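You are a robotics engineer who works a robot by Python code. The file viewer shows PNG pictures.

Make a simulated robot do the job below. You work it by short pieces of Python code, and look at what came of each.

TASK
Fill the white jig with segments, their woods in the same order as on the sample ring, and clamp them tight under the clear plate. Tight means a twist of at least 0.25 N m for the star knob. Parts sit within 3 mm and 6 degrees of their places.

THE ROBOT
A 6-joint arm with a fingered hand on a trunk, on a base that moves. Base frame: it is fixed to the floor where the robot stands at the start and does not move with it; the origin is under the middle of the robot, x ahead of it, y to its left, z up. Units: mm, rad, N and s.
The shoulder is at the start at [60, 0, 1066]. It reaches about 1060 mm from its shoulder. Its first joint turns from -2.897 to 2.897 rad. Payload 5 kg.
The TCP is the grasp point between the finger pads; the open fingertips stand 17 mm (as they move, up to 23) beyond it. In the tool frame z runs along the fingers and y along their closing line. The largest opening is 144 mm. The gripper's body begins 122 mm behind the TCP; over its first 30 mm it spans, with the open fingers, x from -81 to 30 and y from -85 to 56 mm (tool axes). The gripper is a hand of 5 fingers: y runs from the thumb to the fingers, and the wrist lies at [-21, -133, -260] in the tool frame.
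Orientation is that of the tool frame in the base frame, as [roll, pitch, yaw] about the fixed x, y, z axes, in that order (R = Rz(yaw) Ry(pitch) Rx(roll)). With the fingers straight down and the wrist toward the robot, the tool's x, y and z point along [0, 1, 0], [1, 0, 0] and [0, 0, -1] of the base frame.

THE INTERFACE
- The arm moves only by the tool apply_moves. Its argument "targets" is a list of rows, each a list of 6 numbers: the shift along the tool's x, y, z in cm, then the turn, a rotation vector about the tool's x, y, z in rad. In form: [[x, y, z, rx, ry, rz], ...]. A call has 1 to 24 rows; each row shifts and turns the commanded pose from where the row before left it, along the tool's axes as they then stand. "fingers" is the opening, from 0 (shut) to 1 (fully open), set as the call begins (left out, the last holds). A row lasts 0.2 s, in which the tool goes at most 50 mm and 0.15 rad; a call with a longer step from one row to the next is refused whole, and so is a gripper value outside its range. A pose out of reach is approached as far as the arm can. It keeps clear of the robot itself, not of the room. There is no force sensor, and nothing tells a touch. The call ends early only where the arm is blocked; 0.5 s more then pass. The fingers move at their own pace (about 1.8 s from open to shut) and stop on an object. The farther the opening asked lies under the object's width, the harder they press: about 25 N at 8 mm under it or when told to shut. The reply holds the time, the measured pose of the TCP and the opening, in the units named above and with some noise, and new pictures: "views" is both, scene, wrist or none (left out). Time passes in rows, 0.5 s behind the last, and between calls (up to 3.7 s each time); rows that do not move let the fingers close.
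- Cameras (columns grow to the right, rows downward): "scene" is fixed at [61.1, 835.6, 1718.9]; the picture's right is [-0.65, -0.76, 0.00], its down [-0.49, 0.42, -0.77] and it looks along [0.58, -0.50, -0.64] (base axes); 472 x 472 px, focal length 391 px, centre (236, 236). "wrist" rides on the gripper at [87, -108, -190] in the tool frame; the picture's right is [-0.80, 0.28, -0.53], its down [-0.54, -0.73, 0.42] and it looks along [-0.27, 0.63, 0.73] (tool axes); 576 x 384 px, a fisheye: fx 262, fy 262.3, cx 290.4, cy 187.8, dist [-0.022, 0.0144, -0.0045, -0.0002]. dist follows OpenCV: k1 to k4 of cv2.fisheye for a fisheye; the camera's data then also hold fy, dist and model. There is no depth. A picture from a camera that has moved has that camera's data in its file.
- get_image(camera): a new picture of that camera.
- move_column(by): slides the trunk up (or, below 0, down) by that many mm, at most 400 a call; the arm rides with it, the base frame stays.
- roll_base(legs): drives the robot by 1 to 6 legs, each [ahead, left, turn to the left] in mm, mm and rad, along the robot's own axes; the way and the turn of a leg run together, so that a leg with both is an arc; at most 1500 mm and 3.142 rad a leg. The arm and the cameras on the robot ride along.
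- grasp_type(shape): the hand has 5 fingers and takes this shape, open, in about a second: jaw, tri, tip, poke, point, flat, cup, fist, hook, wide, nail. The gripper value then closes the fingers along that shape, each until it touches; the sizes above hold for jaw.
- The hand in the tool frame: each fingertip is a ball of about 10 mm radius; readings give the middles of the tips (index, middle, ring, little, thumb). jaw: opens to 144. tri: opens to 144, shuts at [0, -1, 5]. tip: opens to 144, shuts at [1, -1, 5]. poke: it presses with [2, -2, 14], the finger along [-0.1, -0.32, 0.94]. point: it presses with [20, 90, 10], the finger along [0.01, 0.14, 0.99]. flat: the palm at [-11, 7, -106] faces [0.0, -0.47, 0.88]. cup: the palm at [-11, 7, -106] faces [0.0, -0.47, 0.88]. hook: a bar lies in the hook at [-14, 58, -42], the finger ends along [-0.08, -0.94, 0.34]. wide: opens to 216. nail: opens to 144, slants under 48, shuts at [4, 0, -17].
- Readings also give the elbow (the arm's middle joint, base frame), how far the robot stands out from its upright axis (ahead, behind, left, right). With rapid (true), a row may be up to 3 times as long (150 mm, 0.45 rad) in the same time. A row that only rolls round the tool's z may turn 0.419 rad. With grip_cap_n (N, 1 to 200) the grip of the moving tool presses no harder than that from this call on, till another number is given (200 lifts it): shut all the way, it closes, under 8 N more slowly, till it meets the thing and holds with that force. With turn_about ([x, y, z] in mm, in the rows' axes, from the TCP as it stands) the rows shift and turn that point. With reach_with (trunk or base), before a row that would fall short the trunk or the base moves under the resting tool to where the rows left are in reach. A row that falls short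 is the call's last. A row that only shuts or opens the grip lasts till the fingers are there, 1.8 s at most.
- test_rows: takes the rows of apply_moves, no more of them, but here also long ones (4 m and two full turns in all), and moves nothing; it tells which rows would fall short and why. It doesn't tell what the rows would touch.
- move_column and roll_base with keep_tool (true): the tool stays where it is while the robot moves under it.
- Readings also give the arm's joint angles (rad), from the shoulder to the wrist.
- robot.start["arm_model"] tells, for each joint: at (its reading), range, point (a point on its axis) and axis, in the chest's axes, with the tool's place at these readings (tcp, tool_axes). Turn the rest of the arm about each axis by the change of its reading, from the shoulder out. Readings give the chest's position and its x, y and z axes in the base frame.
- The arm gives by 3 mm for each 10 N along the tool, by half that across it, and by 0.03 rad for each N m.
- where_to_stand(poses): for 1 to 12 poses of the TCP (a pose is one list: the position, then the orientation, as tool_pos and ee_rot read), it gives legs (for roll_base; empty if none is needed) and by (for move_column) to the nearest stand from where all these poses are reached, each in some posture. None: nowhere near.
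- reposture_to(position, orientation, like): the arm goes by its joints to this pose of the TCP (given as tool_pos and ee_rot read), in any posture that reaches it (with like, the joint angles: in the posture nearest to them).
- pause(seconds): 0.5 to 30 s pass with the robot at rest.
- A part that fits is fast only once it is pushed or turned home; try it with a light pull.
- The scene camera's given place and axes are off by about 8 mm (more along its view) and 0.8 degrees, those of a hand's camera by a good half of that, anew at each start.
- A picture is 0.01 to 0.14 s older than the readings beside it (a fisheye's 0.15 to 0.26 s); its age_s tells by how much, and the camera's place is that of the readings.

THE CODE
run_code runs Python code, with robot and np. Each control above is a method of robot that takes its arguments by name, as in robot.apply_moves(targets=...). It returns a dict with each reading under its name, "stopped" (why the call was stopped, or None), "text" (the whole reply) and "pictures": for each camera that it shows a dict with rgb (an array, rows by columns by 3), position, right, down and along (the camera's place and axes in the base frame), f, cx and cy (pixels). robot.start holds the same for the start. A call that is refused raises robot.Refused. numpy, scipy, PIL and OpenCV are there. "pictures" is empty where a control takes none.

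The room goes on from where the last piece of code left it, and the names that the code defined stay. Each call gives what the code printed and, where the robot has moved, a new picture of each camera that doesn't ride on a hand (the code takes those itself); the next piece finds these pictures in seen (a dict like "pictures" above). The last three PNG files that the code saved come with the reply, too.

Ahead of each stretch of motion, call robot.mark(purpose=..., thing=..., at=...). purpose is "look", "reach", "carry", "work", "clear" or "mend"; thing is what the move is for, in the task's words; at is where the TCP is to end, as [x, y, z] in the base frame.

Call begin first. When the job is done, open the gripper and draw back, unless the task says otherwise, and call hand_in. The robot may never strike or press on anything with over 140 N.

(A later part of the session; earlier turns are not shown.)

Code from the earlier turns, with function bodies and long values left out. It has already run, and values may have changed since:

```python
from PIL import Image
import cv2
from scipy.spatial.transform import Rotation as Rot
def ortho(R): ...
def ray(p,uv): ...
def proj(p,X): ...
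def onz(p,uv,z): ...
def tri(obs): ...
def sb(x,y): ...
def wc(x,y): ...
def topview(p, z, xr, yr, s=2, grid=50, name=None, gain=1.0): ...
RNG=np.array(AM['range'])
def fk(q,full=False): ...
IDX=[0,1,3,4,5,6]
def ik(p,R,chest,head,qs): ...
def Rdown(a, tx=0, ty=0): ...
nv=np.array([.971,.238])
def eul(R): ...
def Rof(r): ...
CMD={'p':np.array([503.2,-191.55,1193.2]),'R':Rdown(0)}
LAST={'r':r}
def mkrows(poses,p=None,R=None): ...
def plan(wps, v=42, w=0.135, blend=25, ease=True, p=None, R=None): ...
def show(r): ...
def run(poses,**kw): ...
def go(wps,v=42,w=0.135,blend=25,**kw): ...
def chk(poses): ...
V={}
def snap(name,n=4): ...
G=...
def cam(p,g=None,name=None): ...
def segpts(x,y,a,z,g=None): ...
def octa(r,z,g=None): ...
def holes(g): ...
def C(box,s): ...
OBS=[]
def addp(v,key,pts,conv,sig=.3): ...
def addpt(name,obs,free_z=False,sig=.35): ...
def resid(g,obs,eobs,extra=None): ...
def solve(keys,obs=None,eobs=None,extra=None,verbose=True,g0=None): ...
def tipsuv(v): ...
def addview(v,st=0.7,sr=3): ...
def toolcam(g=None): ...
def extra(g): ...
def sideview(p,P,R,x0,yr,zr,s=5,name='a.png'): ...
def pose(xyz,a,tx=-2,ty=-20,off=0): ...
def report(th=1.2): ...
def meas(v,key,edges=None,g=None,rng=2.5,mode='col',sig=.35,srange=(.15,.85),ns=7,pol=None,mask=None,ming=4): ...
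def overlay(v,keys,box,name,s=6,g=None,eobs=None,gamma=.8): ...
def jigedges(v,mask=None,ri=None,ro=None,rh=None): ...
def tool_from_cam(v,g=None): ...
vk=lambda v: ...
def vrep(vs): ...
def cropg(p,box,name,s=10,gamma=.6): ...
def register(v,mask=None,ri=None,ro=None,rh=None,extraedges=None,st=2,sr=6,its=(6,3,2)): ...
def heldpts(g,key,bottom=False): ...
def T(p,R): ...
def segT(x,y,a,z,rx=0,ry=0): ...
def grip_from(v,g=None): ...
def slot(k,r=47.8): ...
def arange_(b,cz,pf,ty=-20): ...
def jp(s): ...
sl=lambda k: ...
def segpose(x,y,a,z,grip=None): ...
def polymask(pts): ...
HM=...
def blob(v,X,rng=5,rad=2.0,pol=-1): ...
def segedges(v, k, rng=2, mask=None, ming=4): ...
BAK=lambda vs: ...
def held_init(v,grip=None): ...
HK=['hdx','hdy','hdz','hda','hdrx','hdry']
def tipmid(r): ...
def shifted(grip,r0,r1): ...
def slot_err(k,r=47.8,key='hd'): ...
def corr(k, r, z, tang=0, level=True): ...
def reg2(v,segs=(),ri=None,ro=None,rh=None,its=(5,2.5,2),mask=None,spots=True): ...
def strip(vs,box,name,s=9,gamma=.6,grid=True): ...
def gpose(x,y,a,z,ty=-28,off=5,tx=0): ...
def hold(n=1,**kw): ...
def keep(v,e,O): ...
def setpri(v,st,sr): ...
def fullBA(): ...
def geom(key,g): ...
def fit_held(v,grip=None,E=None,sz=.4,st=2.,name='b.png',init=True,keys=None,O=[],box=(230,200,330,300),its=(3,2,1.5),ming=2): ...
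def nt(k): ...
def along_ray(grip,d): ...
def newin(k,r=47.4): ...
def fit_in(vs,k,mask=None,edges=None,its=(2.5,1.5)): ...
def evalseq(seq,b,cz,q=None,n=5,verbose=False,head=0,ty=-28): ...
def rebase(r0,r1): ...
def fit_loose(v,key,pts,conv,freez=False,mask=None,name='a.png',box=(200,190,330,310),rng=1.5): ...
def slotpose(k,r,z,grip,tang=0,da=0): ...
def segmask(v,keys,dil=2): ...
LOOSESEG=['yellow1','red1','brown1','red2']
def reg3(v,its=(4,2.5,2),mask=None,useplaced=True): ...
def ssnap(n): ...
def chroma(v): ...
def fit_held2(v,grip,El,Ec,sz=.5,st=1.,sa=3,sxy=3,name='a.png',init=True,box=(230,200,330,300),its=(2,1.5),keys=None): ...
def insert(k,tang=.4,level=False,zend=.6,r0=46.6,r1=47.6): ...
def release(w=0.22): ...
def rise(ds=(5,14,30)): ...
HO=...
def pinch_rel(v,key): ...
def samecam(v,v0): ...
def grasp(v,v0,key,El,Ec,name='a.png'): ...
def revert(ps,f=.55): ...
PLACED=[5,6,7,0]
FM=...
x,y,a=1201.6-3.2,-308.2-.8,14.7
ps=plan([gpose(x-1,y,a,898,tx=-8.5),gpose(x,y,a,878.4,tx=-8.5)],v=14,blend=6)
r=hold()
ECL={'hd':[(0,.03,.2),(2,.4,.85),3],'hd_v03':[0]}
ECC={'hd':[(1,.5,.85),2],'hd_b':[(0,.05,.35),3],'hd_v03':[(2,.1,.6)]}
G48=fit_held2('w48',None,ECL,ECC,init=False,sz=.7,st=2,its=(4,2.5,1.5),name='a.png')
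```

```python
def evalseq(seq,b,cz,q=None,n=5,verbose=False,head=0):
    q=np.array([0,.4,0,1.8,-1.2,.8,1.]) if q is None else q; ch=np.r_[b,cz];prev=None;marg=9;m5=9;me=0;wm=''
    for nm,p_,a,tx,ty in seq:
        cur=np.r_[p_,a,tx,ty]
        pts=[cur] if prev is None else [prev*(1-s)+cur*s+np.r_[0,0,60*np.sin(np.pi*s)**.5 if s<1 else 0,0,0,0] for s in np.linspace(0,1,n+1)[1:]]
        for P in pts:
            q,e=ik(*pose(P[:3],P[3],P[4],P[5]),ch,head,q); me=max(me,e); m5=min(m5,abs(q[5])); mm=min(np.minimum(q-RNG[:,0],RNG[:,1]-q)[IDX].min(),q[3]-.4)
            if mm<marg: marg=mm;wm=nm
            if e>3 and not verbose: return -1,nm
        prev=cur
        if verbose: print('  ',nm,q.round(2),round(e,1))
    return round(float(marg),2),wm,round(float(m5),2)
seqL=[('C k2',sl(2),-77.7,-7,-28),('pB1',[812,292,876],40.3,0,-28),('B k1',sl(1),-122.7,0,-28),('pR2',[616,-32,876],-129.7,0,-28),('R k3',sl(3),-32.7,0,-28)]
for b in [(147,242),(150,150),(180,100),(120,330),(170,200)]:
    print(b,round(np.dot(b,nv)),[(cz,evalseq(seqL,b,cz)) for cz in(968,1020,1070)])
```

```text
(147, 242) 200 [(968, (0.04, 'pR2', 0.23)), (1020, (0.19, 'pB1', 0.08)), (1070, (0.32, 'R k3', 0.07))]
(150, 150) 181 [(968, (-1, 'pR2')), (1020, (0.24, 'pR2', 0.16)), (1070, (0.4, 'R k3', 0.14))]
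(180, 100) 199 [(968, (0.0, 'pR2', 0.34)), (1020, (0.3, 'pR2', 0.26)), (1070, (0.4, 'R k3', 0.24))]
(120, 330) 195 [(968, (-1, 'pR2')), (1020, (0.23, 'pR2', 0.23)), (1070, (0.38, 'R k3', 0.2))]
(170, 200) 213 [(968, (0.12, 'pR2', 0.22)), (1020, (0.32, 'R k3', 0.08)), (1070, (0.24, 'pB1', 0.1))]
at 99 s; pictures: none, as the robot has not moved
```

```python
print(evalseq(seqL,(185,90),1030,verbose=True))
robot.mark(purpose='carry',thing='cream segment',at=[float(v) for v in slotpose(2,47.4,G['zf'],G48)[0].round()])
p0,R0=CMD['p'].copy(),CMD['R'].copy()
ps=[(p0+[-1,0,7],R0),(p0+[-4,-1,22],R0),(p0+[-12,-2,44],R0)]
ps+=plan([(p0+[-60,5,66],R0),segpose(790,-125,120,915,G48)],p=ps[-1][0],R=R0,blend=40,v=44)
chk(ps)
r=run(ps)
rb=r;r=robot.move_column(by=60);LAST['r']=r;CMD['p']=CMD['p']+[0,0,r['chest position'][2]-rb['chest position'][2]];show(r)
rb=r;r=robot.roll_base(legs=[[-95,330,0]]);LAST['r']=r;rebase(rb,r);show(r);print(r['chest position'],r['robot x, y, heading'])
p=snap('w49');addview('w49')
overlay('w49',['ri','rh','in5','in6','in7','in0'],(0,0,576,384),'a.png',2)
```

```text
C k2 [-0.5   0.54  0.    1.62 -1.29  2.07  1.17] 0.0
   pB1 [-0.46  0.22  0.    2.09 -1.34  0.27  0.7 ] 0.0
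   B k1 [-0.22  0.72  0.    1.28 -1.12  2.46  1.25] 0.0
   pR2 [ 0.16  0.45  0.    1.75 -1.02  2.04  1.35] 0.0
   R k3 [-0.59  0.15  0.    2.14 -1.26  1.39  1.08] 0.0
(0.35, 'pR2', 0.27)
rows 15 max dq 0.3 max err 0.0 min|q5| 0.47 end q [-0.58  0.39  0.    1.58 -1.44  2.13  0.88]
t 102.9 pos [796.9, -123.0, 935.6] err [-1.  -2.   1.3] [-0.005  0.001  0.006] w 19.6 q [-0.579, 0.379, 0.0, 1.585, -1.45, 2.135, 0.873] stopped None
   tips [0.9, 18.9, 6.1] [-1.3, -23.1, 4.2]
t 104.2 pos [797.8, -122.8, 996.8] err [-0.1 -1.8  3.4] [ 0.     0.004 -0.002] w 19.7 q [-0.576, 0.382, 0.0, 1.58, -1.447, 2.14, 0.866] stopped None
   tips [0.9, 18.9, 6.1] [-1.3, -23.1, 4.2]
t 106.5 pos [701.0, 206.9, 997.9] err [-2.3 -1.   4.5] [-0.001  0.003 -0.002] w 19.7 q [-0.574, 0.38, 0.0, 1.581, -1.447, 2.14, 0.866] stopped None
   tips [0.9, 18.9, 6.1] [-1.3, -23.1, 4.2]
[186.1, 86.8, 1027.9] [182.4, 85.7, 0.002]
at 106 s; pictures: scene, a.png
```

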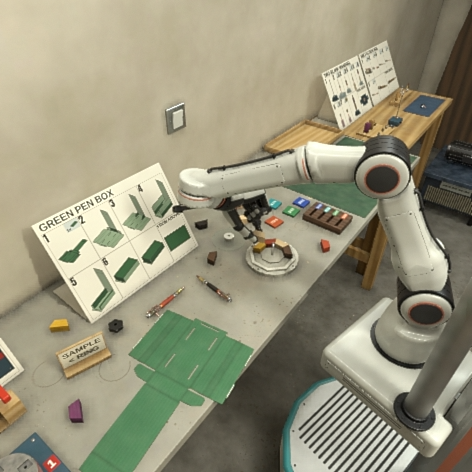

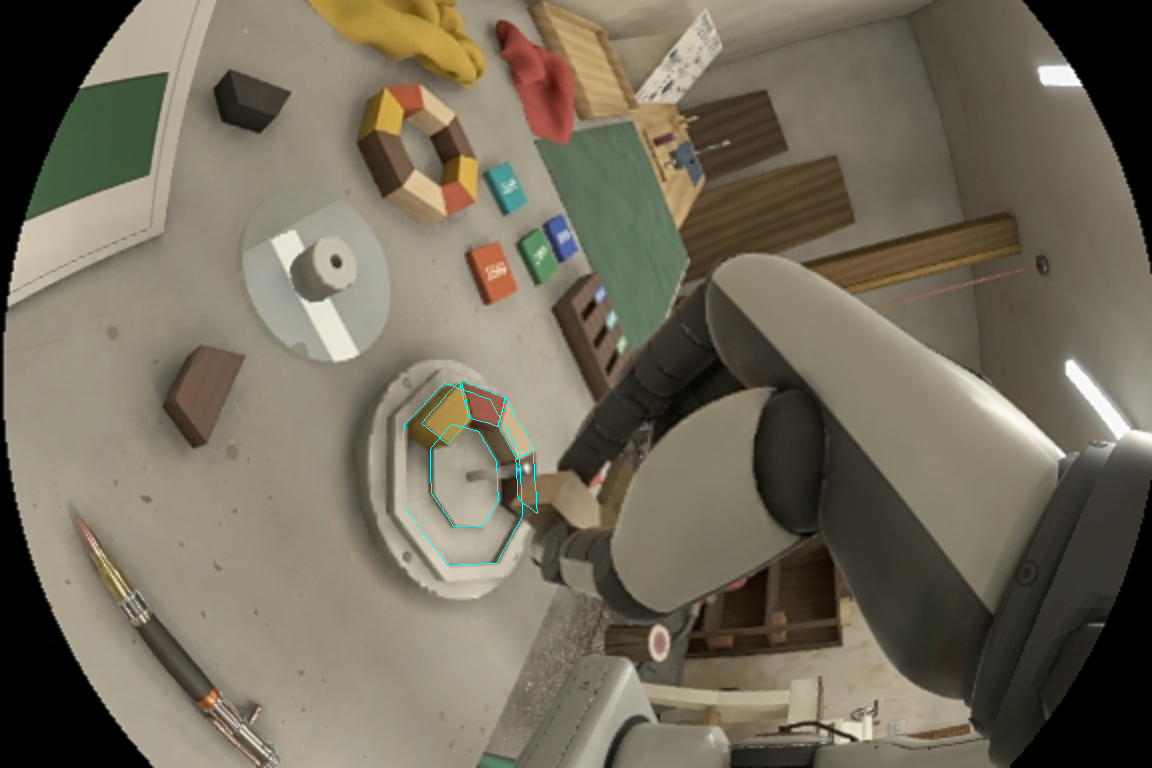

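```python
BIAS=np.array([-1.,0,2.5])
ps=plan([slotpose(2,52,925,G48),slotpose(2,48,886,G48)],v=26,blend=15);chk(ps)
r=run(ps);r=hold(2)
p=snap('w50');e,O=reg3('w50')
G50=fit_held2('w50',G48,ECL,ECC,sz=.6,st=2,its=(3,2,1.5),name='b.png');slot_err(2,47.4);print(G50[:3,3].round(1))
overlay('w50',['ri','ro','rh','hole','stud','in5','in6','in7','in0'],(150,100,410,344),'c.png',4,eobs=e)
```

```text
rows 5 max dq 0.07 max err 0.0 min|q5| 2.12 end q [-0.49  0.55  0.    1.58 -1.3   2.12  1.14]
t 108.6 pos [691.1, 185.5, 908.3] err [-1.3 -2.5  4.5] [-0.002  0.001 -0.001] w 20.0 q [-0.485, 0.534, 0.0, 1.583, -1.304, 2.126, 1.127] stopped None
   tips [0.9, 18.9, 6.1] [-1.3, -23.1, 4.2]
t 109.1 pos [691.1, 185.5, 908.4] err [-1.3 -2.5  4.6] [-0.002  0.001 -0.001] w 19.1 q [-0.485, 0.534, 0.0, 1.583, -1.304, 2.128, 1.127] stopped None
   tips [0.9, 18.9, 6.1] [-1.3, -23.1, 4.2]
w50 rms 0.93 81 ['ptJ', 'ptC', 'ptB']
w50 [-1.7, -0.2, 0.4, 4.9, 3.8, -2.2] tool-cmd [ 1.5 -0.3  3.4] [-0.007   0.0021  0.0056] read-cmd [-1.3 -2.5  4.6]
pred [685.5, 186.3, 887.0, 102.6, -0.4, 0.1]
rms 0.36 n 68 hdx=685.5(0.6) hdy=186.9(0.7) hdz=886.7(0.5) hda=101.1(0.6) hdrx=-1.0(0.6) hdry=-1.2(0.5)
slot 2 radial 0.2 tang -2.5 yaw -1.2 above floor 13.1
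[-2.8 -2.  12.5]
at 109 s; pictures: scene, b.png, c.png
```

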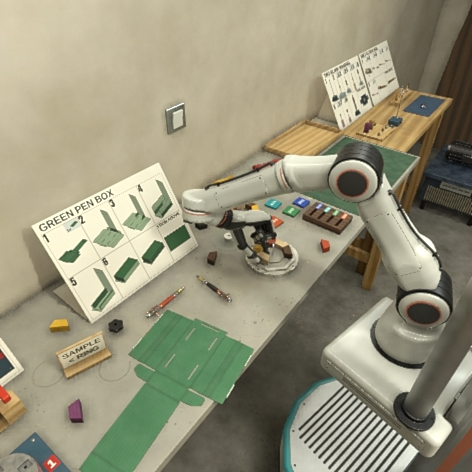

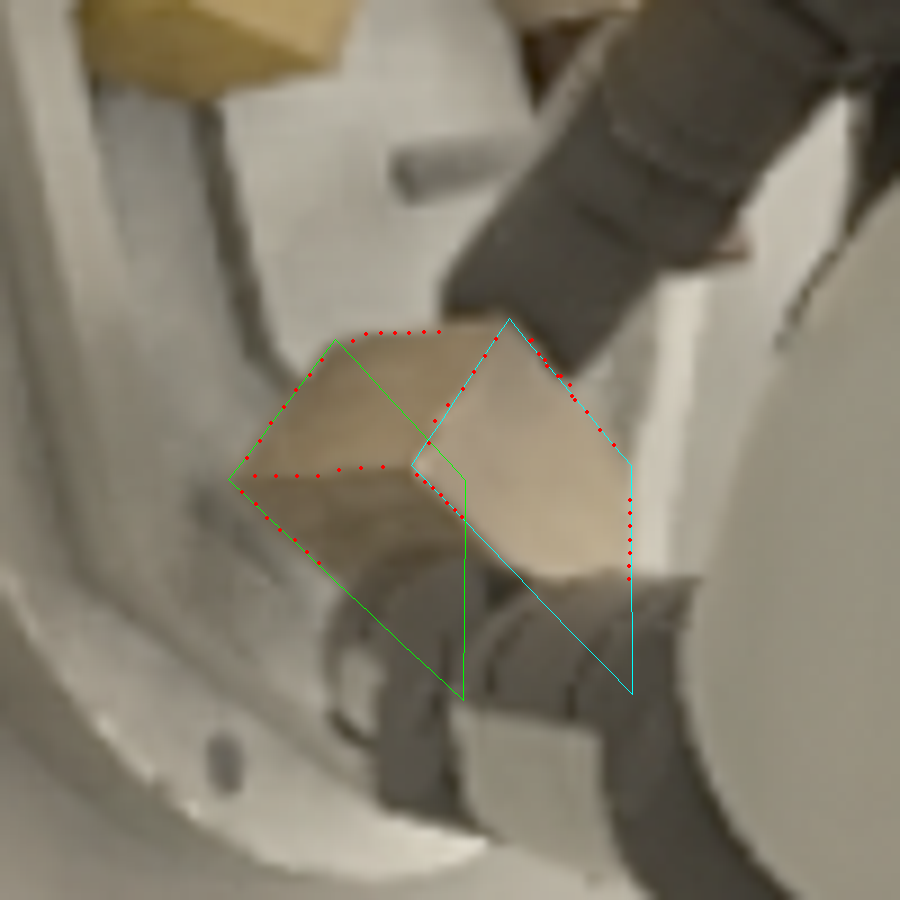

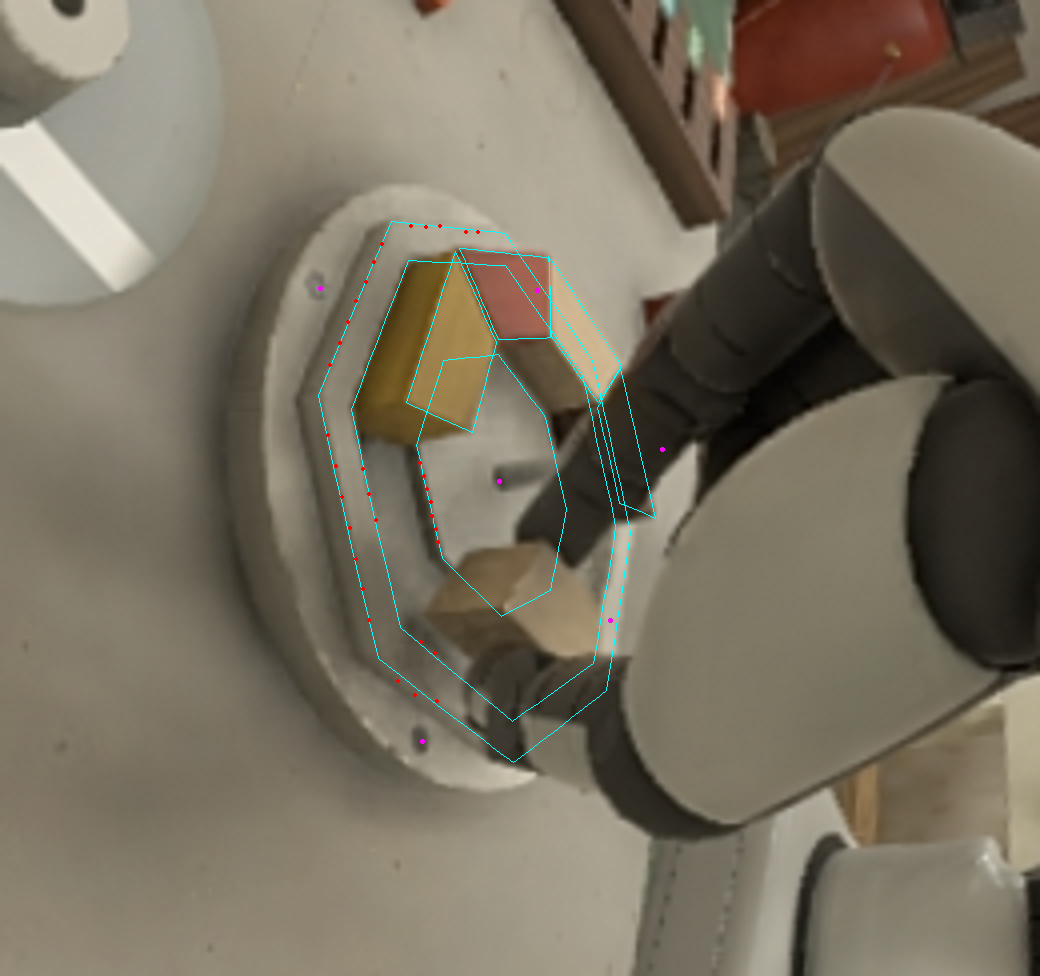

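```python
def studmask(v):
    m=np.zeros((384,576),np.uint8);p=cam(V[v],G,v);uv=proj(p,geom('stud',G)).round().astype(int)
    cv2.line(m,tuple(map(int,uv[0])),tuple(map(int,uv[1])),1,16);return m>0
def reg4(v,its=(4,2.5,2),mask=None,useplaced=True,loose=True):
    addview(v,2,6); base=HM if mask is None else mask
    for rng in its:
        b2=base|studmask(v); m=b2|segmask(v,['in%d'%k for k in PLACED])
        e=meas(v,'ri',pol=1,mask=m,rng=rng)+meas(v,'ro',pol=-1,mask=m,rng=rng)+meas(v,'rh',pol=-1,mask=m,ming=3,rng=rng)
        if loose:
            for k in LOOSESEG: e+=segedges(v,k,rng,m)
        if useplaced:
            for k in PLACED: e+=meas(v,'in%d'%k,mask=b2,rng=min(rng,2.5),sig=.6,ns=5)
        O=[]
        if rng<3:
            for k,i,pol,rad in[('ptA',0,1,3),('ptK',0,-1,1.3),('ptJ',0,-1,1.3),('ptC',0,-1,1.5),('ptB',0,-1,2)]+[('hole',i,-1,3) for i in range(4)]:
                X=geom(k,G)[i]
                if k=='hole':
                    d=cam(V[v],G,v)['position']-X; n=(X-[G['jx'],G['jy'],X[2]])/G['rhole']
                    if d@n/d[2]<-.55: continue
                uv=blob(v,X,3,rad,pol)
                if uv is not None and not m[int(uv[1]),int(uv[0])] and np.linalg.norm(uv-proj(cam(V[v],G,v),X))<2.5: O.append((v,k,i,uv,.4))
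        s=solve(vk(v),O+[o for o in OBS if o[0]==v],e,verbose=False)
    print(v,'rms',np.sqrt(np.mean(s.fun**2)).round(2),len(s.fun),[o[1] for o in O]); vrep([v]); keep(v,e,O); return e,O
for v in('w49','w50'): reg4(v,useplaced=False)
for k,vs in{5:['w21','w26','w32','w39','w44'],6:['w32','w39','w44','w49','w50'],7:['w39','w49','w50'],0:['w49','w50']}.items(): fit_in(vs,k)
e,O=reg4('w50')
G50=fit_held2('w50',G48,ECL,ECC,sz=.6,st=2,its=(3,2,1.5),name='b.png');slot_err(2,47.4);print(G50[:3,3].round(1))
overlay('w50',['ri','ro','rh','hole','stud','in5','in6','in7','in0'],(200,130,340,310),'c.png',7,eobs=e)
```

```text
w49 rms 0.63 129 ['ptC', 'ptB']
w49 [-2.1, 0.3, -1.5, 2.3, 2.6, -1.5] tool-cmd [0.5 2.6 3.3] [-0.0033  0.003  -0.0013] read-cmd [-2.3 -1.   4.5]
w50 rms 1.0 80 ['ptC', 'ptB', 'hole']
w50 [-1.7, -0.6, 0.3, 3.1, 3.9, -4.3] tool-cmd [ 1.5 -0.3  3.6] [-0.0055  0.0042  0.005 ] read-cmd [-1.3 -2.5  4.6]
rms 0.81 n 134 slot 5 radial -0.3 tang -0.8 yaw 1.1 above floor 0.0
rms 0.78 n 105 slot 6 radial -0.0 tang -0.7 yaw 1.2 above floor 0.0
rms 1.19 n 64 slot 7 radial 0.4 tang 0.3 yaw 0.5 above floor 0.0
rms 0.44 n 56 slot 0 radial 0.7 tang 1.0 yaw 1.1 above floor 0.0
w50 rms 0.83 135 ['ptC', 'ptB', 'hole']
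w50 [-1.4, -0.6, 0.3, 2.5, 2.8, -3.4] tool-cmd [ 1.4 -0.2  3.6] [-0.0047  0.0031  0.0042] read-cmd [-1.3 -2.5  4.6]
pred [685.4, 186.5, 887.1, 102.6, -0.3, 0.2]
rms 0.36 n 68 hdx=685.5(0.6) hdy=187.1(0.7) hdz=886.9(0.5) hda=101.1(0.6) hdrx=-0.9(0.6) hdry=-1.2(0.5)
slot 2 radial 0.4 tang -2.5 yaw -1.3 above floor 13.3
[-2.8 -2.  12.5]
at 109 s; pictures: b.png, c.png
```

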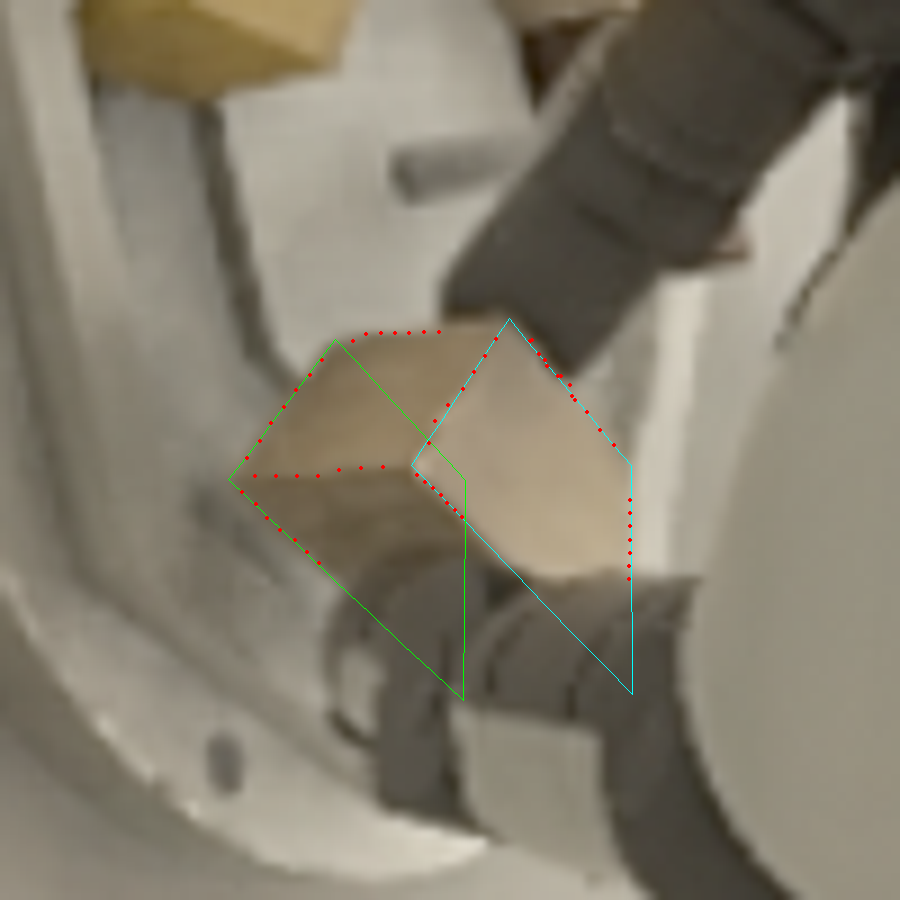

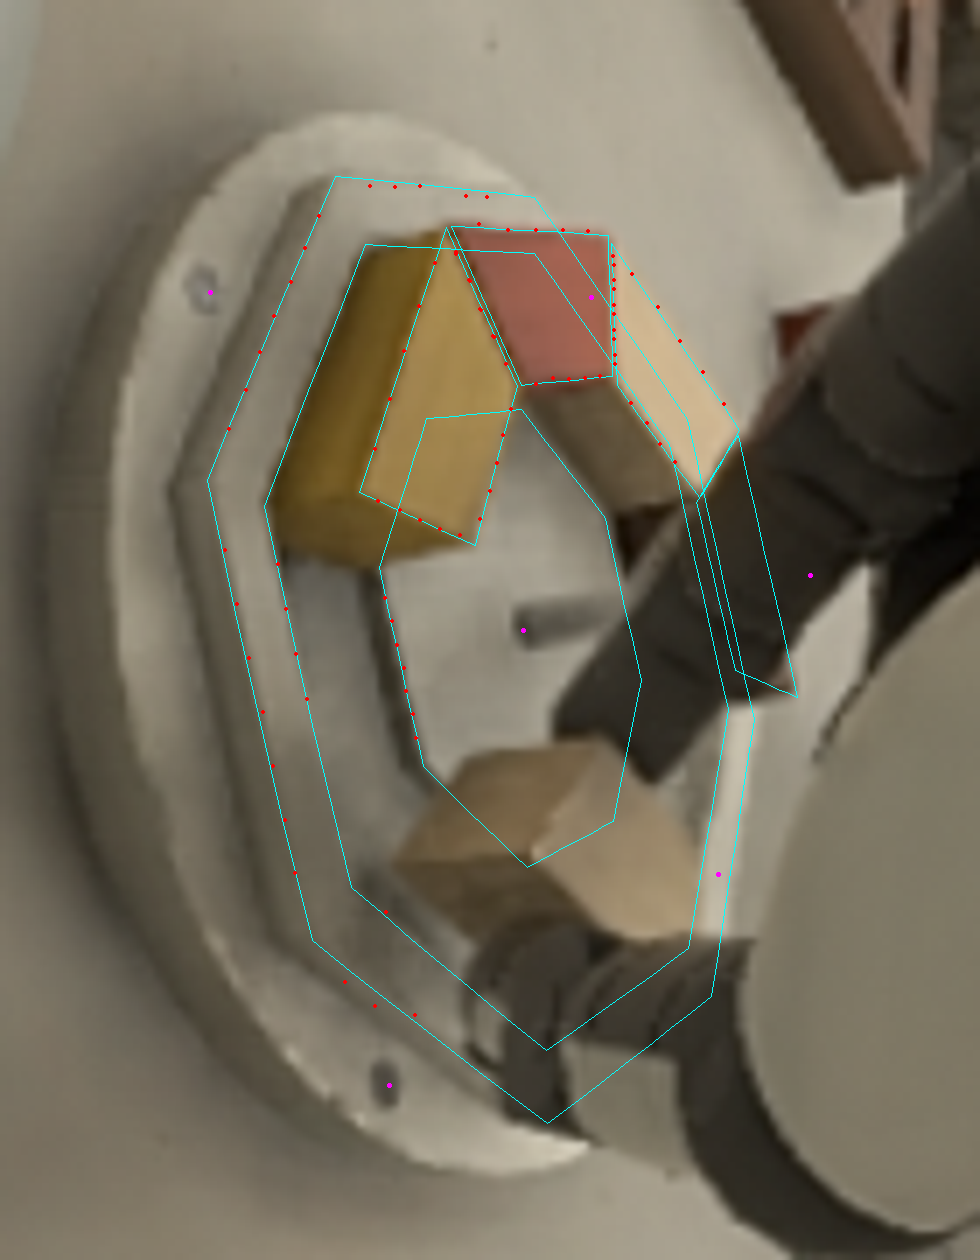

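```python
import inspect
overlay('w50',['hd','hd_b','ri','ro','rh','in0','in7'],(170,150,410,350),'a.png',4,gamma=.7)
slot_err(2,47.4); print(np.array(LAST['r']['tool_pos'])-CMD['p']); print(LAST['r']['text'])
```

```text
slot 2 radial 0.4 tang -2.5 yaw -1.3 above floor 13.3
[-1.27205093 -2.45212712  4.62030512]
time_s: 109.1
tool_pos: [691.1, 185.5, 908.4]
ee_rot: [3.013, 0.48, 0.122]
gripper_width: 19.1
shape: tip
fingertips: [[0.9, 18.9, 6.1], [-11.9, -4.9, -75.7], [-35.6, -7.9, -85.5], [-51.7, -11.1, -94.1], [-1.3, -23.1, 4.2]]
joint angles: [-0.485, 0.534, 0.0, 1.583, -1.304, 2.128, 1.127]
elbow: [433.8, 189.6, 1314.9]
joints allow a turn about the tool's z of: [0.524, -3.665]
trunk travel left (down, up): [-437.0, 153.0]
robot x, y, heading: [182.5, 85.8, 0.002]
stands out: [675.0, 319.0, 330.0, 319.0]
chest position: [186.2, 87.2, 1027.9]
chest axes: [[1.0, 0.004, -0.0011], [-0.004, 1.0, -0.0011], [0.0011, 0.0011, 1.0]]
at 109 s; pictures: a.png
```

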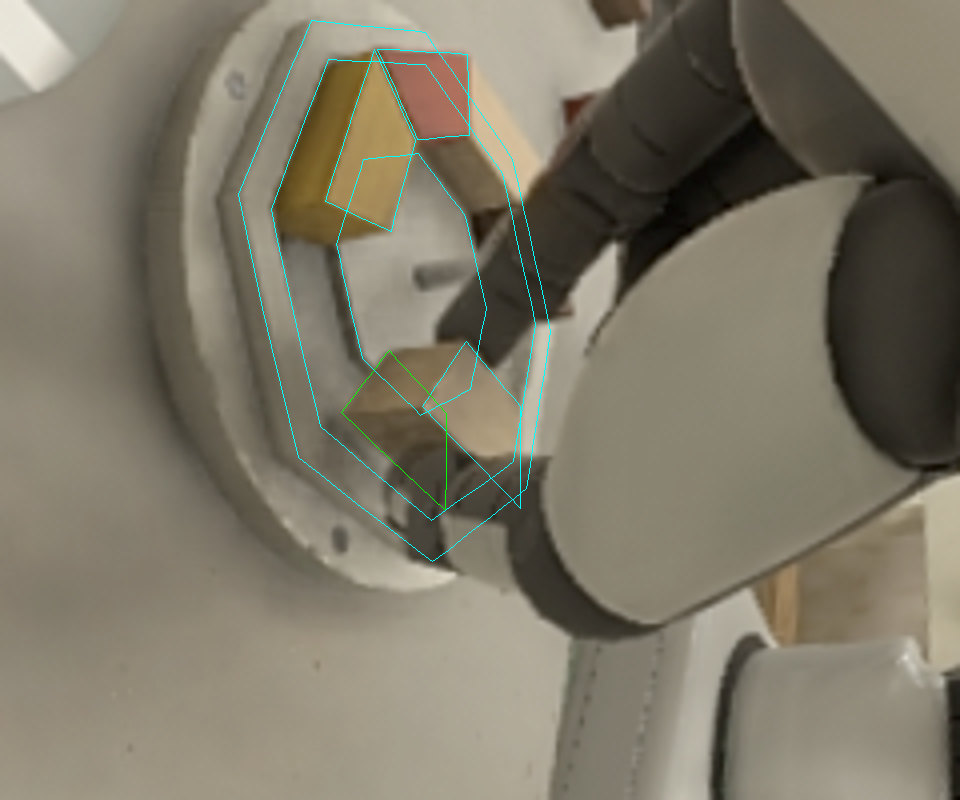

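```python
MEANERR=np.array([-1.8,-1.8,4.5])
robot.mark(purpose='carry',thing='cream segment',at=[690,186,900])
ps=revert([corr(2,47.3,883,tang=.5,level=False)]);r=run(ps);r=hold();snap('w51');reg4('w51');M=fit_held2('w51',G50,ECL,ECC);slot_err(2,47.4);print([round(G[k],1) for k in HK],np.array(r['tool_pos'])-CMD['p']);print(M.round(2))
```

```text
t 109.8 pos [688.3, 186.0, 904.5] err [-1.5 -0.6  4.5] [-0.003  0.003 -0.002] w 19.1 q [-0.49, 0.527, 0.0, 1.607, -1.295, 2.1, 1.143] stopped None
   tips [0.9, 18.9, 6.1] [-1.3, -23.1, 4.2]
t 110.1 pos [687.7, 184.8, 903.4] err [-2.1 -1.8  3.4] [-0.003  0.003 -0.002] w 19.1 q [-0.489, 0.525, 0.0, 1.609, -1.295, 2.098, 1.143] stopped None
   tips [0.9, 18.9, 6.1] [-1.3, -23.1, 4.2]
w51 rms 0.86 141 ['ptJ', 'ptC', 'ptB', 'hole', 'hole']
w51 [-1.4, -1.3, 0.1, 1.1, 2.1, -5.9] tool-cmd [ 0.8 -0.2  3.6] [-0.0049  0.0068 -0.0007] read-cmd [-2.1 -1.8  3.4]
pred [682.3, 185.5, 883.1, 102.0, -0.9, -1.0]
rms 0.48 n 68 hdx=682.1(0.6) hdy=185.7(0.7) hdz=883.5(0.5) hda=101.9(0.6) hdrx=-1.1(0.5) hdry=-0.3(0.5)
slot 2 radial -0.2 tang 1.0 yaw -0.4 above floor 9.9
[np.float64(682.1), np.float64(185.7), np.float64(883.5), np.float64(101.9), np.float64(-1.1), np.float64(-0.3)] [-2.12168773 -1.79372623  3.42976881]
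[[-0.05 -0.88 -0.47 -3.1 ]
 [-1.    0.    0.1  -2.21]
 [-0.08  0.47 -0.88 12.17]
 [ 0.    0.    0.    1.  ]]
at 110 s; pictures: scene, a.png
```

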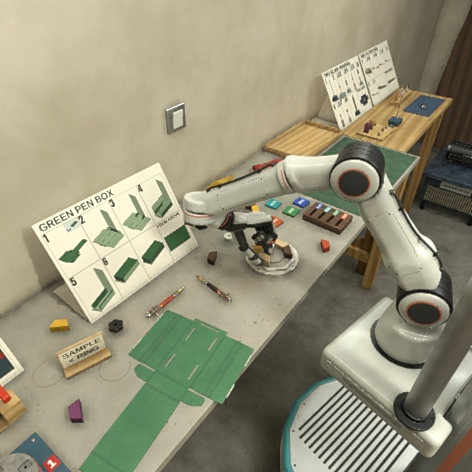

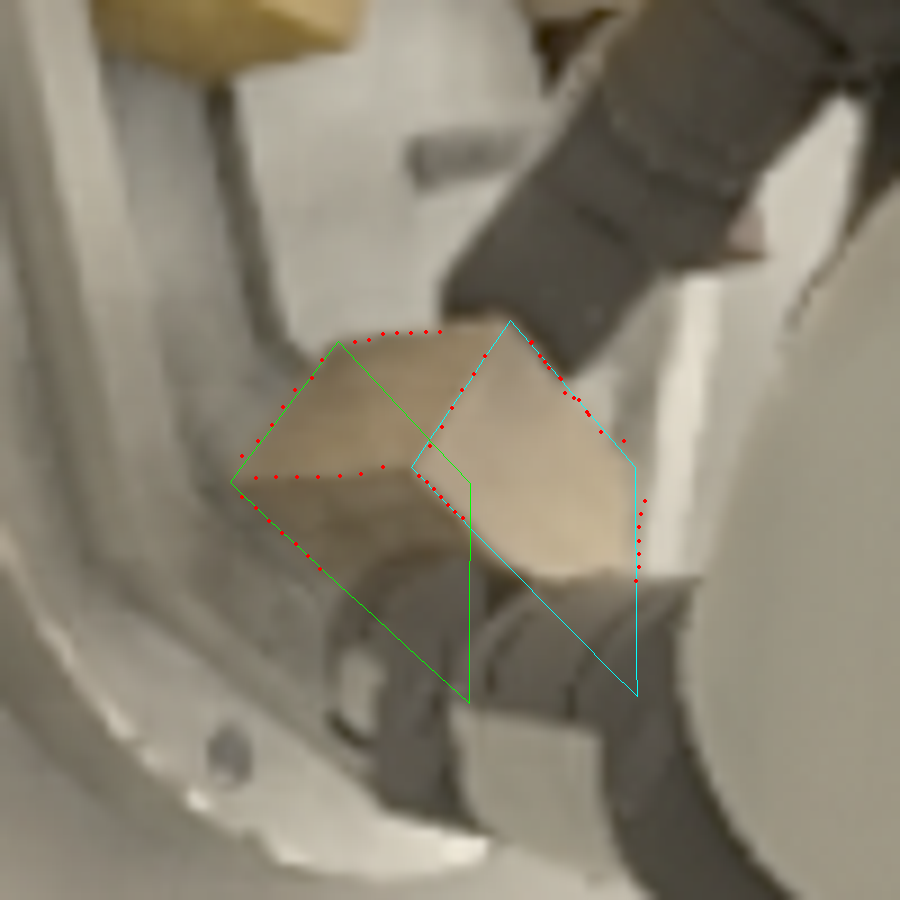

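```python
G51=M
ps=insert(2,tang=.9,zend=3.5,r0=46.8,r1=47.3)
ps=[ps[1],ps[3]]
r=run(ps);r=hold();snap('w52');reg4('w52');M=fit_held2('w52',G51,{'hd':[(0,.03,.2),(2,.4,.85),3],'hd_v03':[0]},{'hd':[(1,.5,.85),2],'hd_b':[3],'hd_v03':[(2,.1,.5)]});slot_err(2,47.4);print([round(G[k],1) for k in HK],np.array(r['tool_pos'])-CMD['p']);print(M.round(2))
```

```text
t 110.7 pos [688.8, 186.1, 898.5] err [-1.6 -0.7  5. ] [-0.005  0.005 -0.004] w 19.2 q [-0.492, 0.534, 0.0, 1.613, -1.29, 2.082, 1.154] stopped None
   tips [0.9, 18.9, 6.1] [-2.0, -23.3, 4.0]
t 111.0 pos [688.8, 186.0, 898.5] err [-1.6 -0.8  5. ] [-0.003  0.003 -0.003] w 19.1 q [-0.492, 0.532, 0.0, 1.613, -1.288, 2.08, 1.155] stopped None
   tips [0.9, 18.9, 6.1] [-2.0, -23.3, 4.0]
w52 rms 0.84 133 ['ptC', 'ptB', 'hole', 'hole']
w52 [-0.8, -1.9, -0.2, 1.6, 3.7, -3.3] tool-cmd [ 0.6 -0.   4.2] [-0.006   0.0071  0.0001] read-cmd [-1.6 -0.8  5. ]
pred [682.4, 186.1, 877.7, 102.4, -1.2, -0.3]
rms 0.66 n 62 hdx=682.3(0.6) hdy=186.4(0.7) hdz=877.9(0.5) hda=103.3(0.6) hdrx=-1.5(0.6) hdry=1.2(0.6)
slot 2 radial 0.4 tang 0.8 yaw 1.0 above floor 4.3
[np.float64(682.3), np.float64(186.4), np.float64(877.9), np.float64(103.3), np.float64(-1.5), np.float64(1.2)] [-1.55373065 -0.83291407  4.96703702]
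[[-0.06 -0.89 -0.45 -3.3 ]
 [-1.    0.02  0.1  -2.45]
 [-0.07  0.45 -0.89 11.96]
 [ 0.    0.    0.    1.  ]]
at 111 s; pictures: scene, a.png
```

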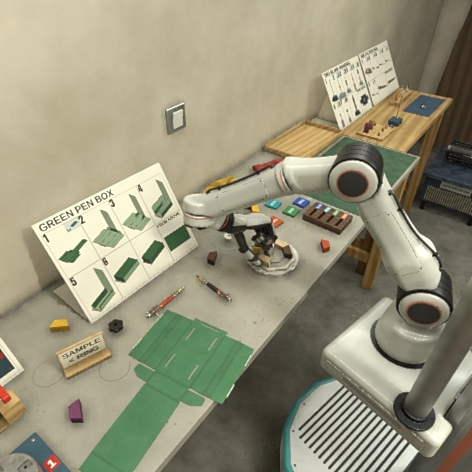

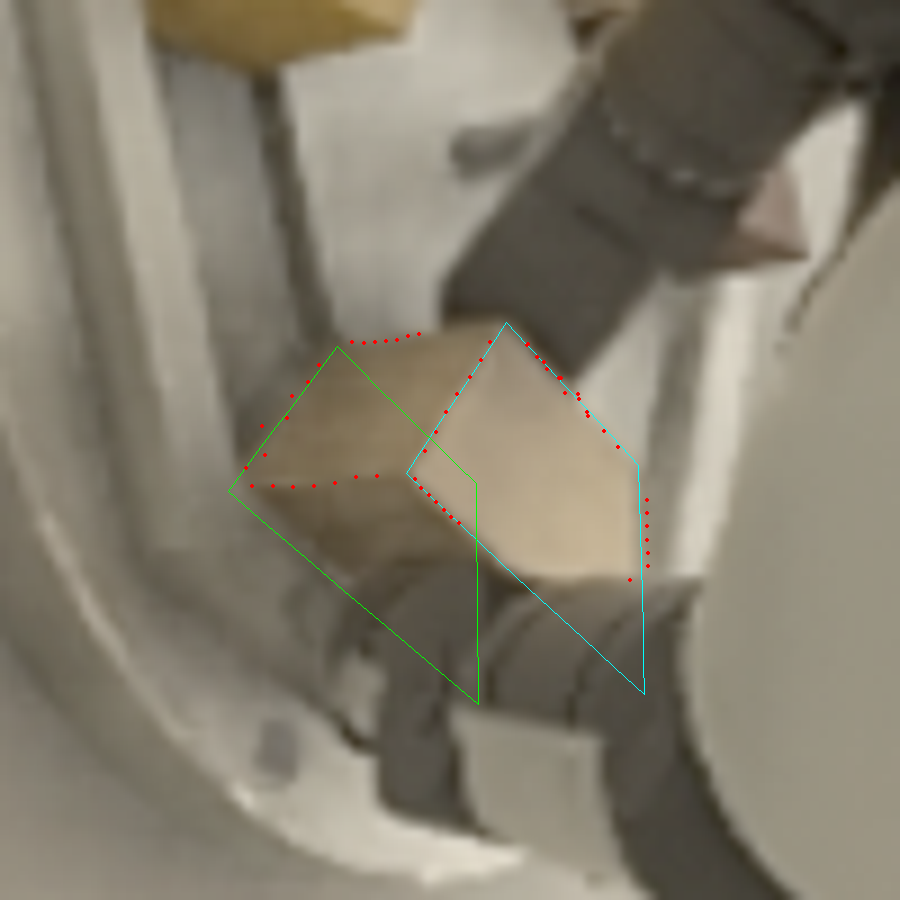

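```python
robot.mark(purpose='clear',thing='cream segment',at=[689,186,930])
r=release(0.21);r=hold();snap('w53');reg4('w53',mask=HO|HM);newin(2)
e=fit_in(['w53'],2,mask=None,edges=[(0,.03,.2),(1,.5,.9),2,3]) if False else None
overlay('w53',['in2','in2_b','in0','ri','rh'],(200,170,350,320),'a.png',6,gamma=.6); print(r['fingertips'])
```

```text
t 112.5 pos [688.4, 185.9, 898.6] err [-2.  -0.9  5.1] [-0.003  0.003 -0.001] w 30.4 q [-0.492, 0.534, 0.0, 1.613, -1.288, 2.079, 1.157] stopped None
   tips [1.5, 23.5, 6.0] [-0.9, -30.6, 4.5]
t 113.2 pos [688.1, 185.7, 898.9] err [-2.3 -1.1  5.4] [-0.003  0.003 -0.003] w 29.5 q [-0.492, 0.532, 0.0, 1.614, -1.286, 2.079, 1.157] stopped None
   tips [1.5, 23.5, 6.0] [-1.1, -30.2, 3.5]
w53 rms 0.83 129 ['ptC', 'ptB', 'hole']
w53 [-0.5, -1.5, -0.1, 3.0, 2.5, -0.5] tool-cmd [ 0.4 -0.2  3.5] [-0.0066  0.0034  0.0005] read-cmd [-2.3 -1.1  5.4]
[[1.5, 23.5, 6.0], [-11.9, -4.9, -75.7], [-34.5, -7.8, -86.5], [-51.9, -10.8, -93.1], [-1.1, -30.2, 3.5]]
at 113 s; pictures: scene, a.png
```

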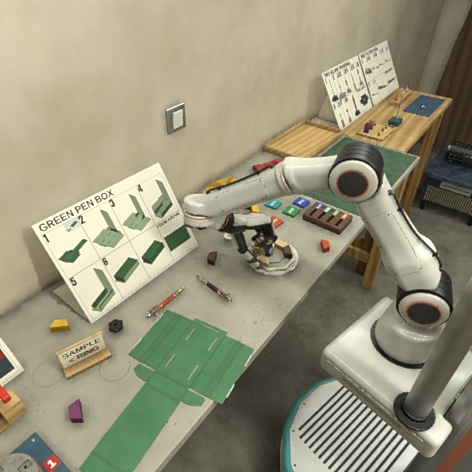

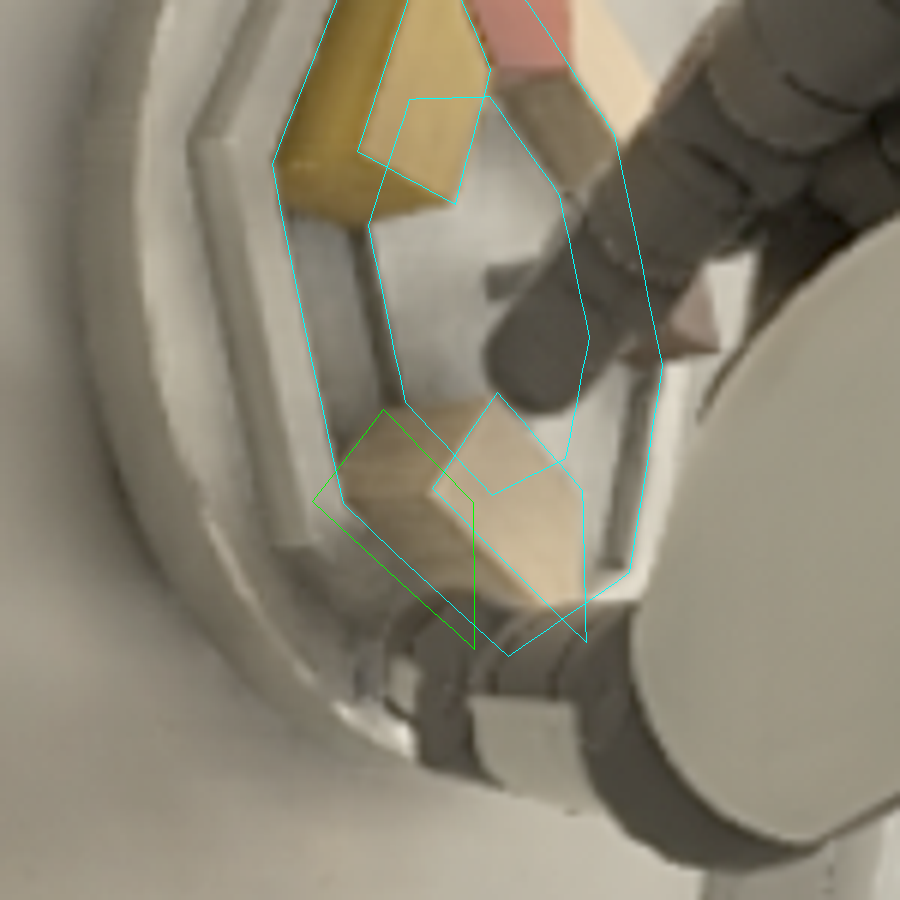

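```python
e=fit_in(['w53'],2,mask=np.zeros((384,576),bool),edges=[(0,.03,.4),(1,.5,.9),2,3]);PLACED.append(2)
ps=rise((5,14,30))
k='brown1';a=G[k+'a']-180;print(G[k+'x'],G[k+'y'],a)
a=(a+180)%360-180
BIAS=np.array([.6,0,3.4])
hv=gpose(G[k+'x'],G[k+'y'],a,G['zt']+17+22)
up=(ps[-1][0]+[8,8,28],ps[-1][1])
mid=gpose(G[k+'x']-12,G[k+'y']-10,a-12,G['zt']+17+65)
ps2=plan([up,mid,hv],p=ps[-1][0],R=ps[-1][1],w=.14)
chk(ps+ps2); print([p.round(0) for p,_ in ps2])
```

```text
rms 0.61 n 28 slot 2 radial 0.7 tang -0.9 yaw 1.1 above floor 0.0
811.9153670036324 292.12498686557007 40.27976398107975
rows 20 max dq 0.18 max err 0.0 min|q5| 0.3 end q [-0.47  0.18  0.    2.08 -1.17  0.3   0.52]
[array([696., 193., 942.]), array([705., 201., 951.]), array([712., 208., 950.]), array([719., 214., 950.]), array([726., 221., 949.]), array([733., 228., 948.]), array([740., 235., 948.]), array([747., 241., 947.]), array([754., 248., 946.]), array([761., 255., 946.]), array([768., 262., 945.]), array([775., 269., 944.]), array([782., 275., 944.]), array([789., 282., 943.]), array([796., 289., 938.]), array([803., 295., 914.]), array([807., 298., 899.])]
at 113 s; pictures: none, as the robot has not moved
```

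```python
r=run(ps)
robot.mark(purpose='reach',thing='brown segment',at=[807,298,877])
r=run(ps2,fingers=0.30);r=hold();snap('w54');addview('w54',2,6)
Image.fromarray(V['w54']['rgb']).resize((1152,768),Image.BICUBIC).save('b.png')
overlay('w54',['brown1','brown1_b'],(200,190,330,310),'a.png',8,gamma=.6)
```

```text
t 114.3 pos [688.9, 185.7, 927.6] err [-1.5 -1.1  4.1] [-0.003  0.001 -0.002] w 28.3 q [-0.49, 0.496, 0.0, 1.592, -1.335, 2.154, 1.08] stopped None
   tips [-0.4, 26.2, 6.5] [-0.2, -26.6, 3.6]
t 118.2 pos [803.5, 295.8, 905.2] err [-3.6 -2.2  6. ] [-0.002  0.002  0.002] w 38.1 q [-0.473, 0.161, 0.0, 2.086, -1.136, 0.311, 0.476] stopped None
   tips [0.1, 31.0, 6.3] [-0.4, -34.3, 4.1]
t 118.5 pos [805.0, 295.5, 903.9] err [-2.1 -2.5  4.7] [-0.001  0.    -0.001] w 38.1 q [-0.471, 0.161, 0.0, 2.086, -1.136, 0.309, 0.48] stopped None
   tips [0.1, 31.0, 6.3] [-0.4, -34.3, 4.1]
at 119 s; pictures: scene, b.png, a.png
```

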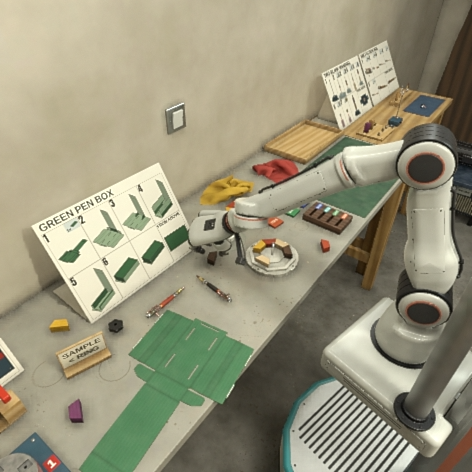

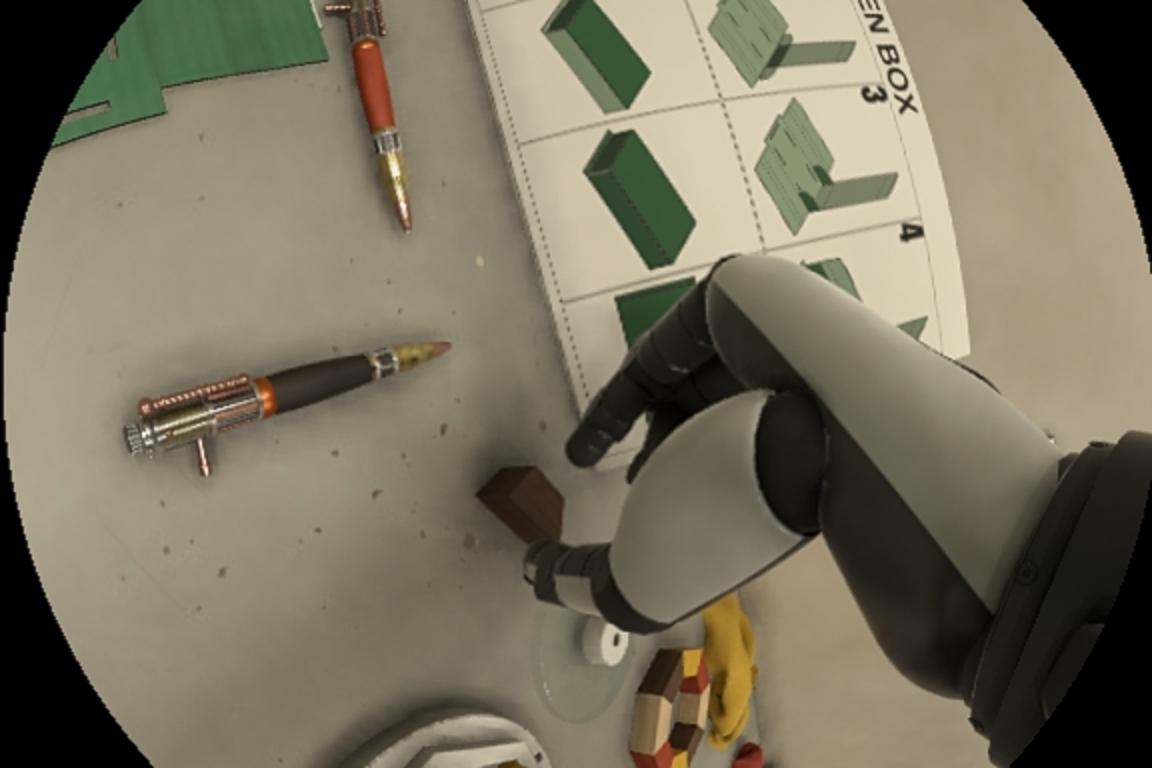

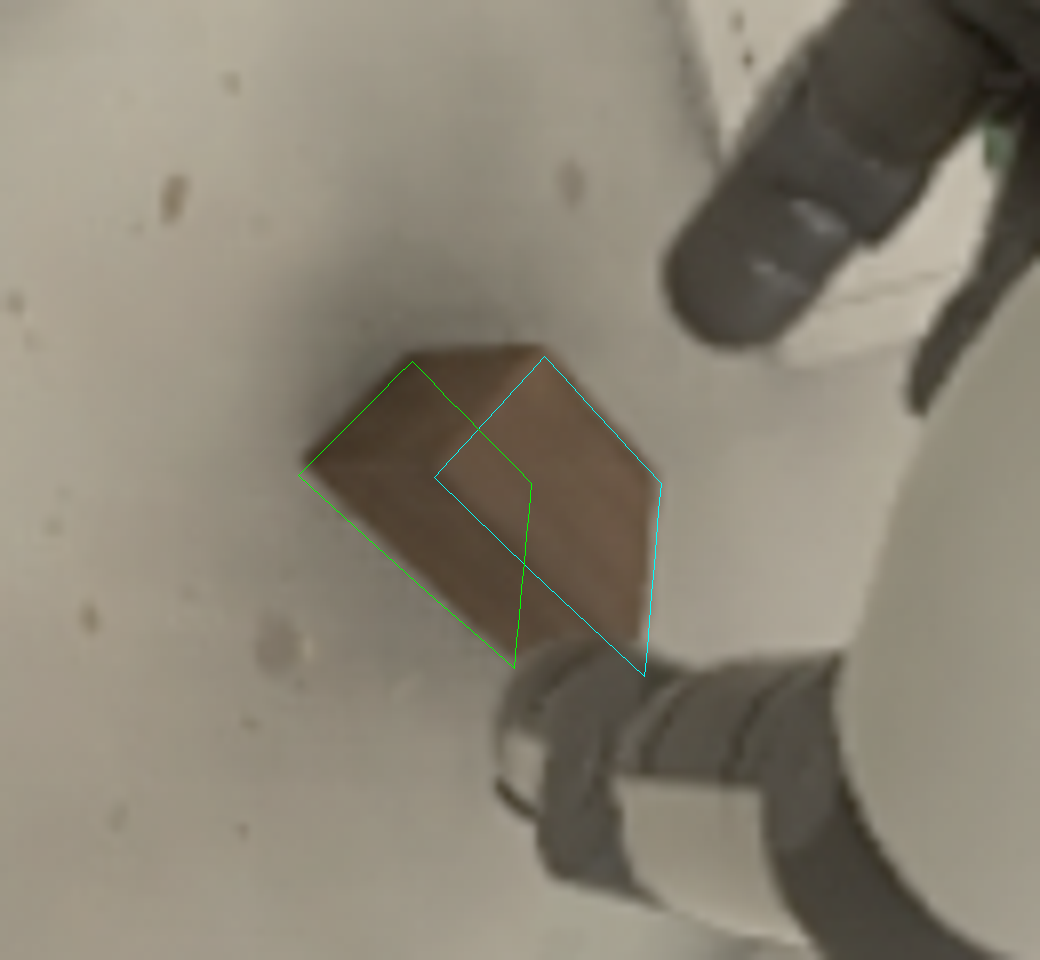

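```python
B1old=(G['brown1x'],G['brown1y'],G['brown1a'])
O,e=fit_loose('w54','brown1',{},None,mask=FM)
pinch_rel('w54','brown1'); P,R=tool_from_cam('w54'); print(P-CMD['p'],Rot.from_matrix(R@CMD['R'].T).as_rotvec())
print(B1old,[G['brown1'+c] for c in 'xya'])
# grasp used for the cream one, for comparison
for v in list(V)[-12:]: print(v,np.array(V[v]['r']['tool_pos']) if 'tool_pos' in V[v]['r'] else None, V[v].get('cmd',[None])[0])
```

```text
rms 0.36 n 34 brown1x=812.8(1.7) brown1y=293.5(0.5) brown1a=219.9(1.0) zt=858.3(1.4)
rms 0.38 n 34 brown1x=811.9(0.2) brown1y=293.8(0.2) brown1a=219.9(1.0)
index n -28.9 t -4.9 z 37.9 | thumb n 36.4 t -5.0 z 40.1 | 
[-1.71962679  0.21063133  3.43328728] [9.37332114e-04 7.37109004e-05 2.09871610e-05]
(np.float64(811.9153670036324), np.float64(292.12498686557007), np.float64(220.27976398107975)) [np.float64(811.9081284255477), np.float64(293.7626711721165), np.float64(219.8620628539062)]
w47 [1193.8 -304.7  880.1] [1196.88652431 -300.96233004  879.14837602]
w48 [1197.6 -304.   880.9] [1199.59487402 -300.2518078   879.14837602]
w48c [1197.6 -304.   880.9] [1199.59487402 -300.2518078   879.14837602]
w49 [701.  206.9 997.9] [703.2749061  207.93640819 993.37969488]
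w50 [691.1 185.5 908.4] [692.37205093 187.95212712 903.77969488]
w50c [691.1 185.5 908.4] [692.37205093 187.95212712 903.77969488]
w51 [687.7 184.8 903.4] [689.82168773 186.59372623 899.97023119]
w51c [687.7 184.8 903.4] [689.82168773 186.59372623 899.97023119]
w52 [688.8 186.  898.5] [690.35373065 186.83291407 893.53296298]
w52c [688.8 186.  898.5] [690.35373065 186.83291407 893.53296298]
w53 [688.1 185.7 898.9] [690.35373065 186.83291407 893.53296298]
w54 [805.  295.5 903.9] [807.13705722 297.98345469 899.18350158]
at 119 s; pictures: a.png
```

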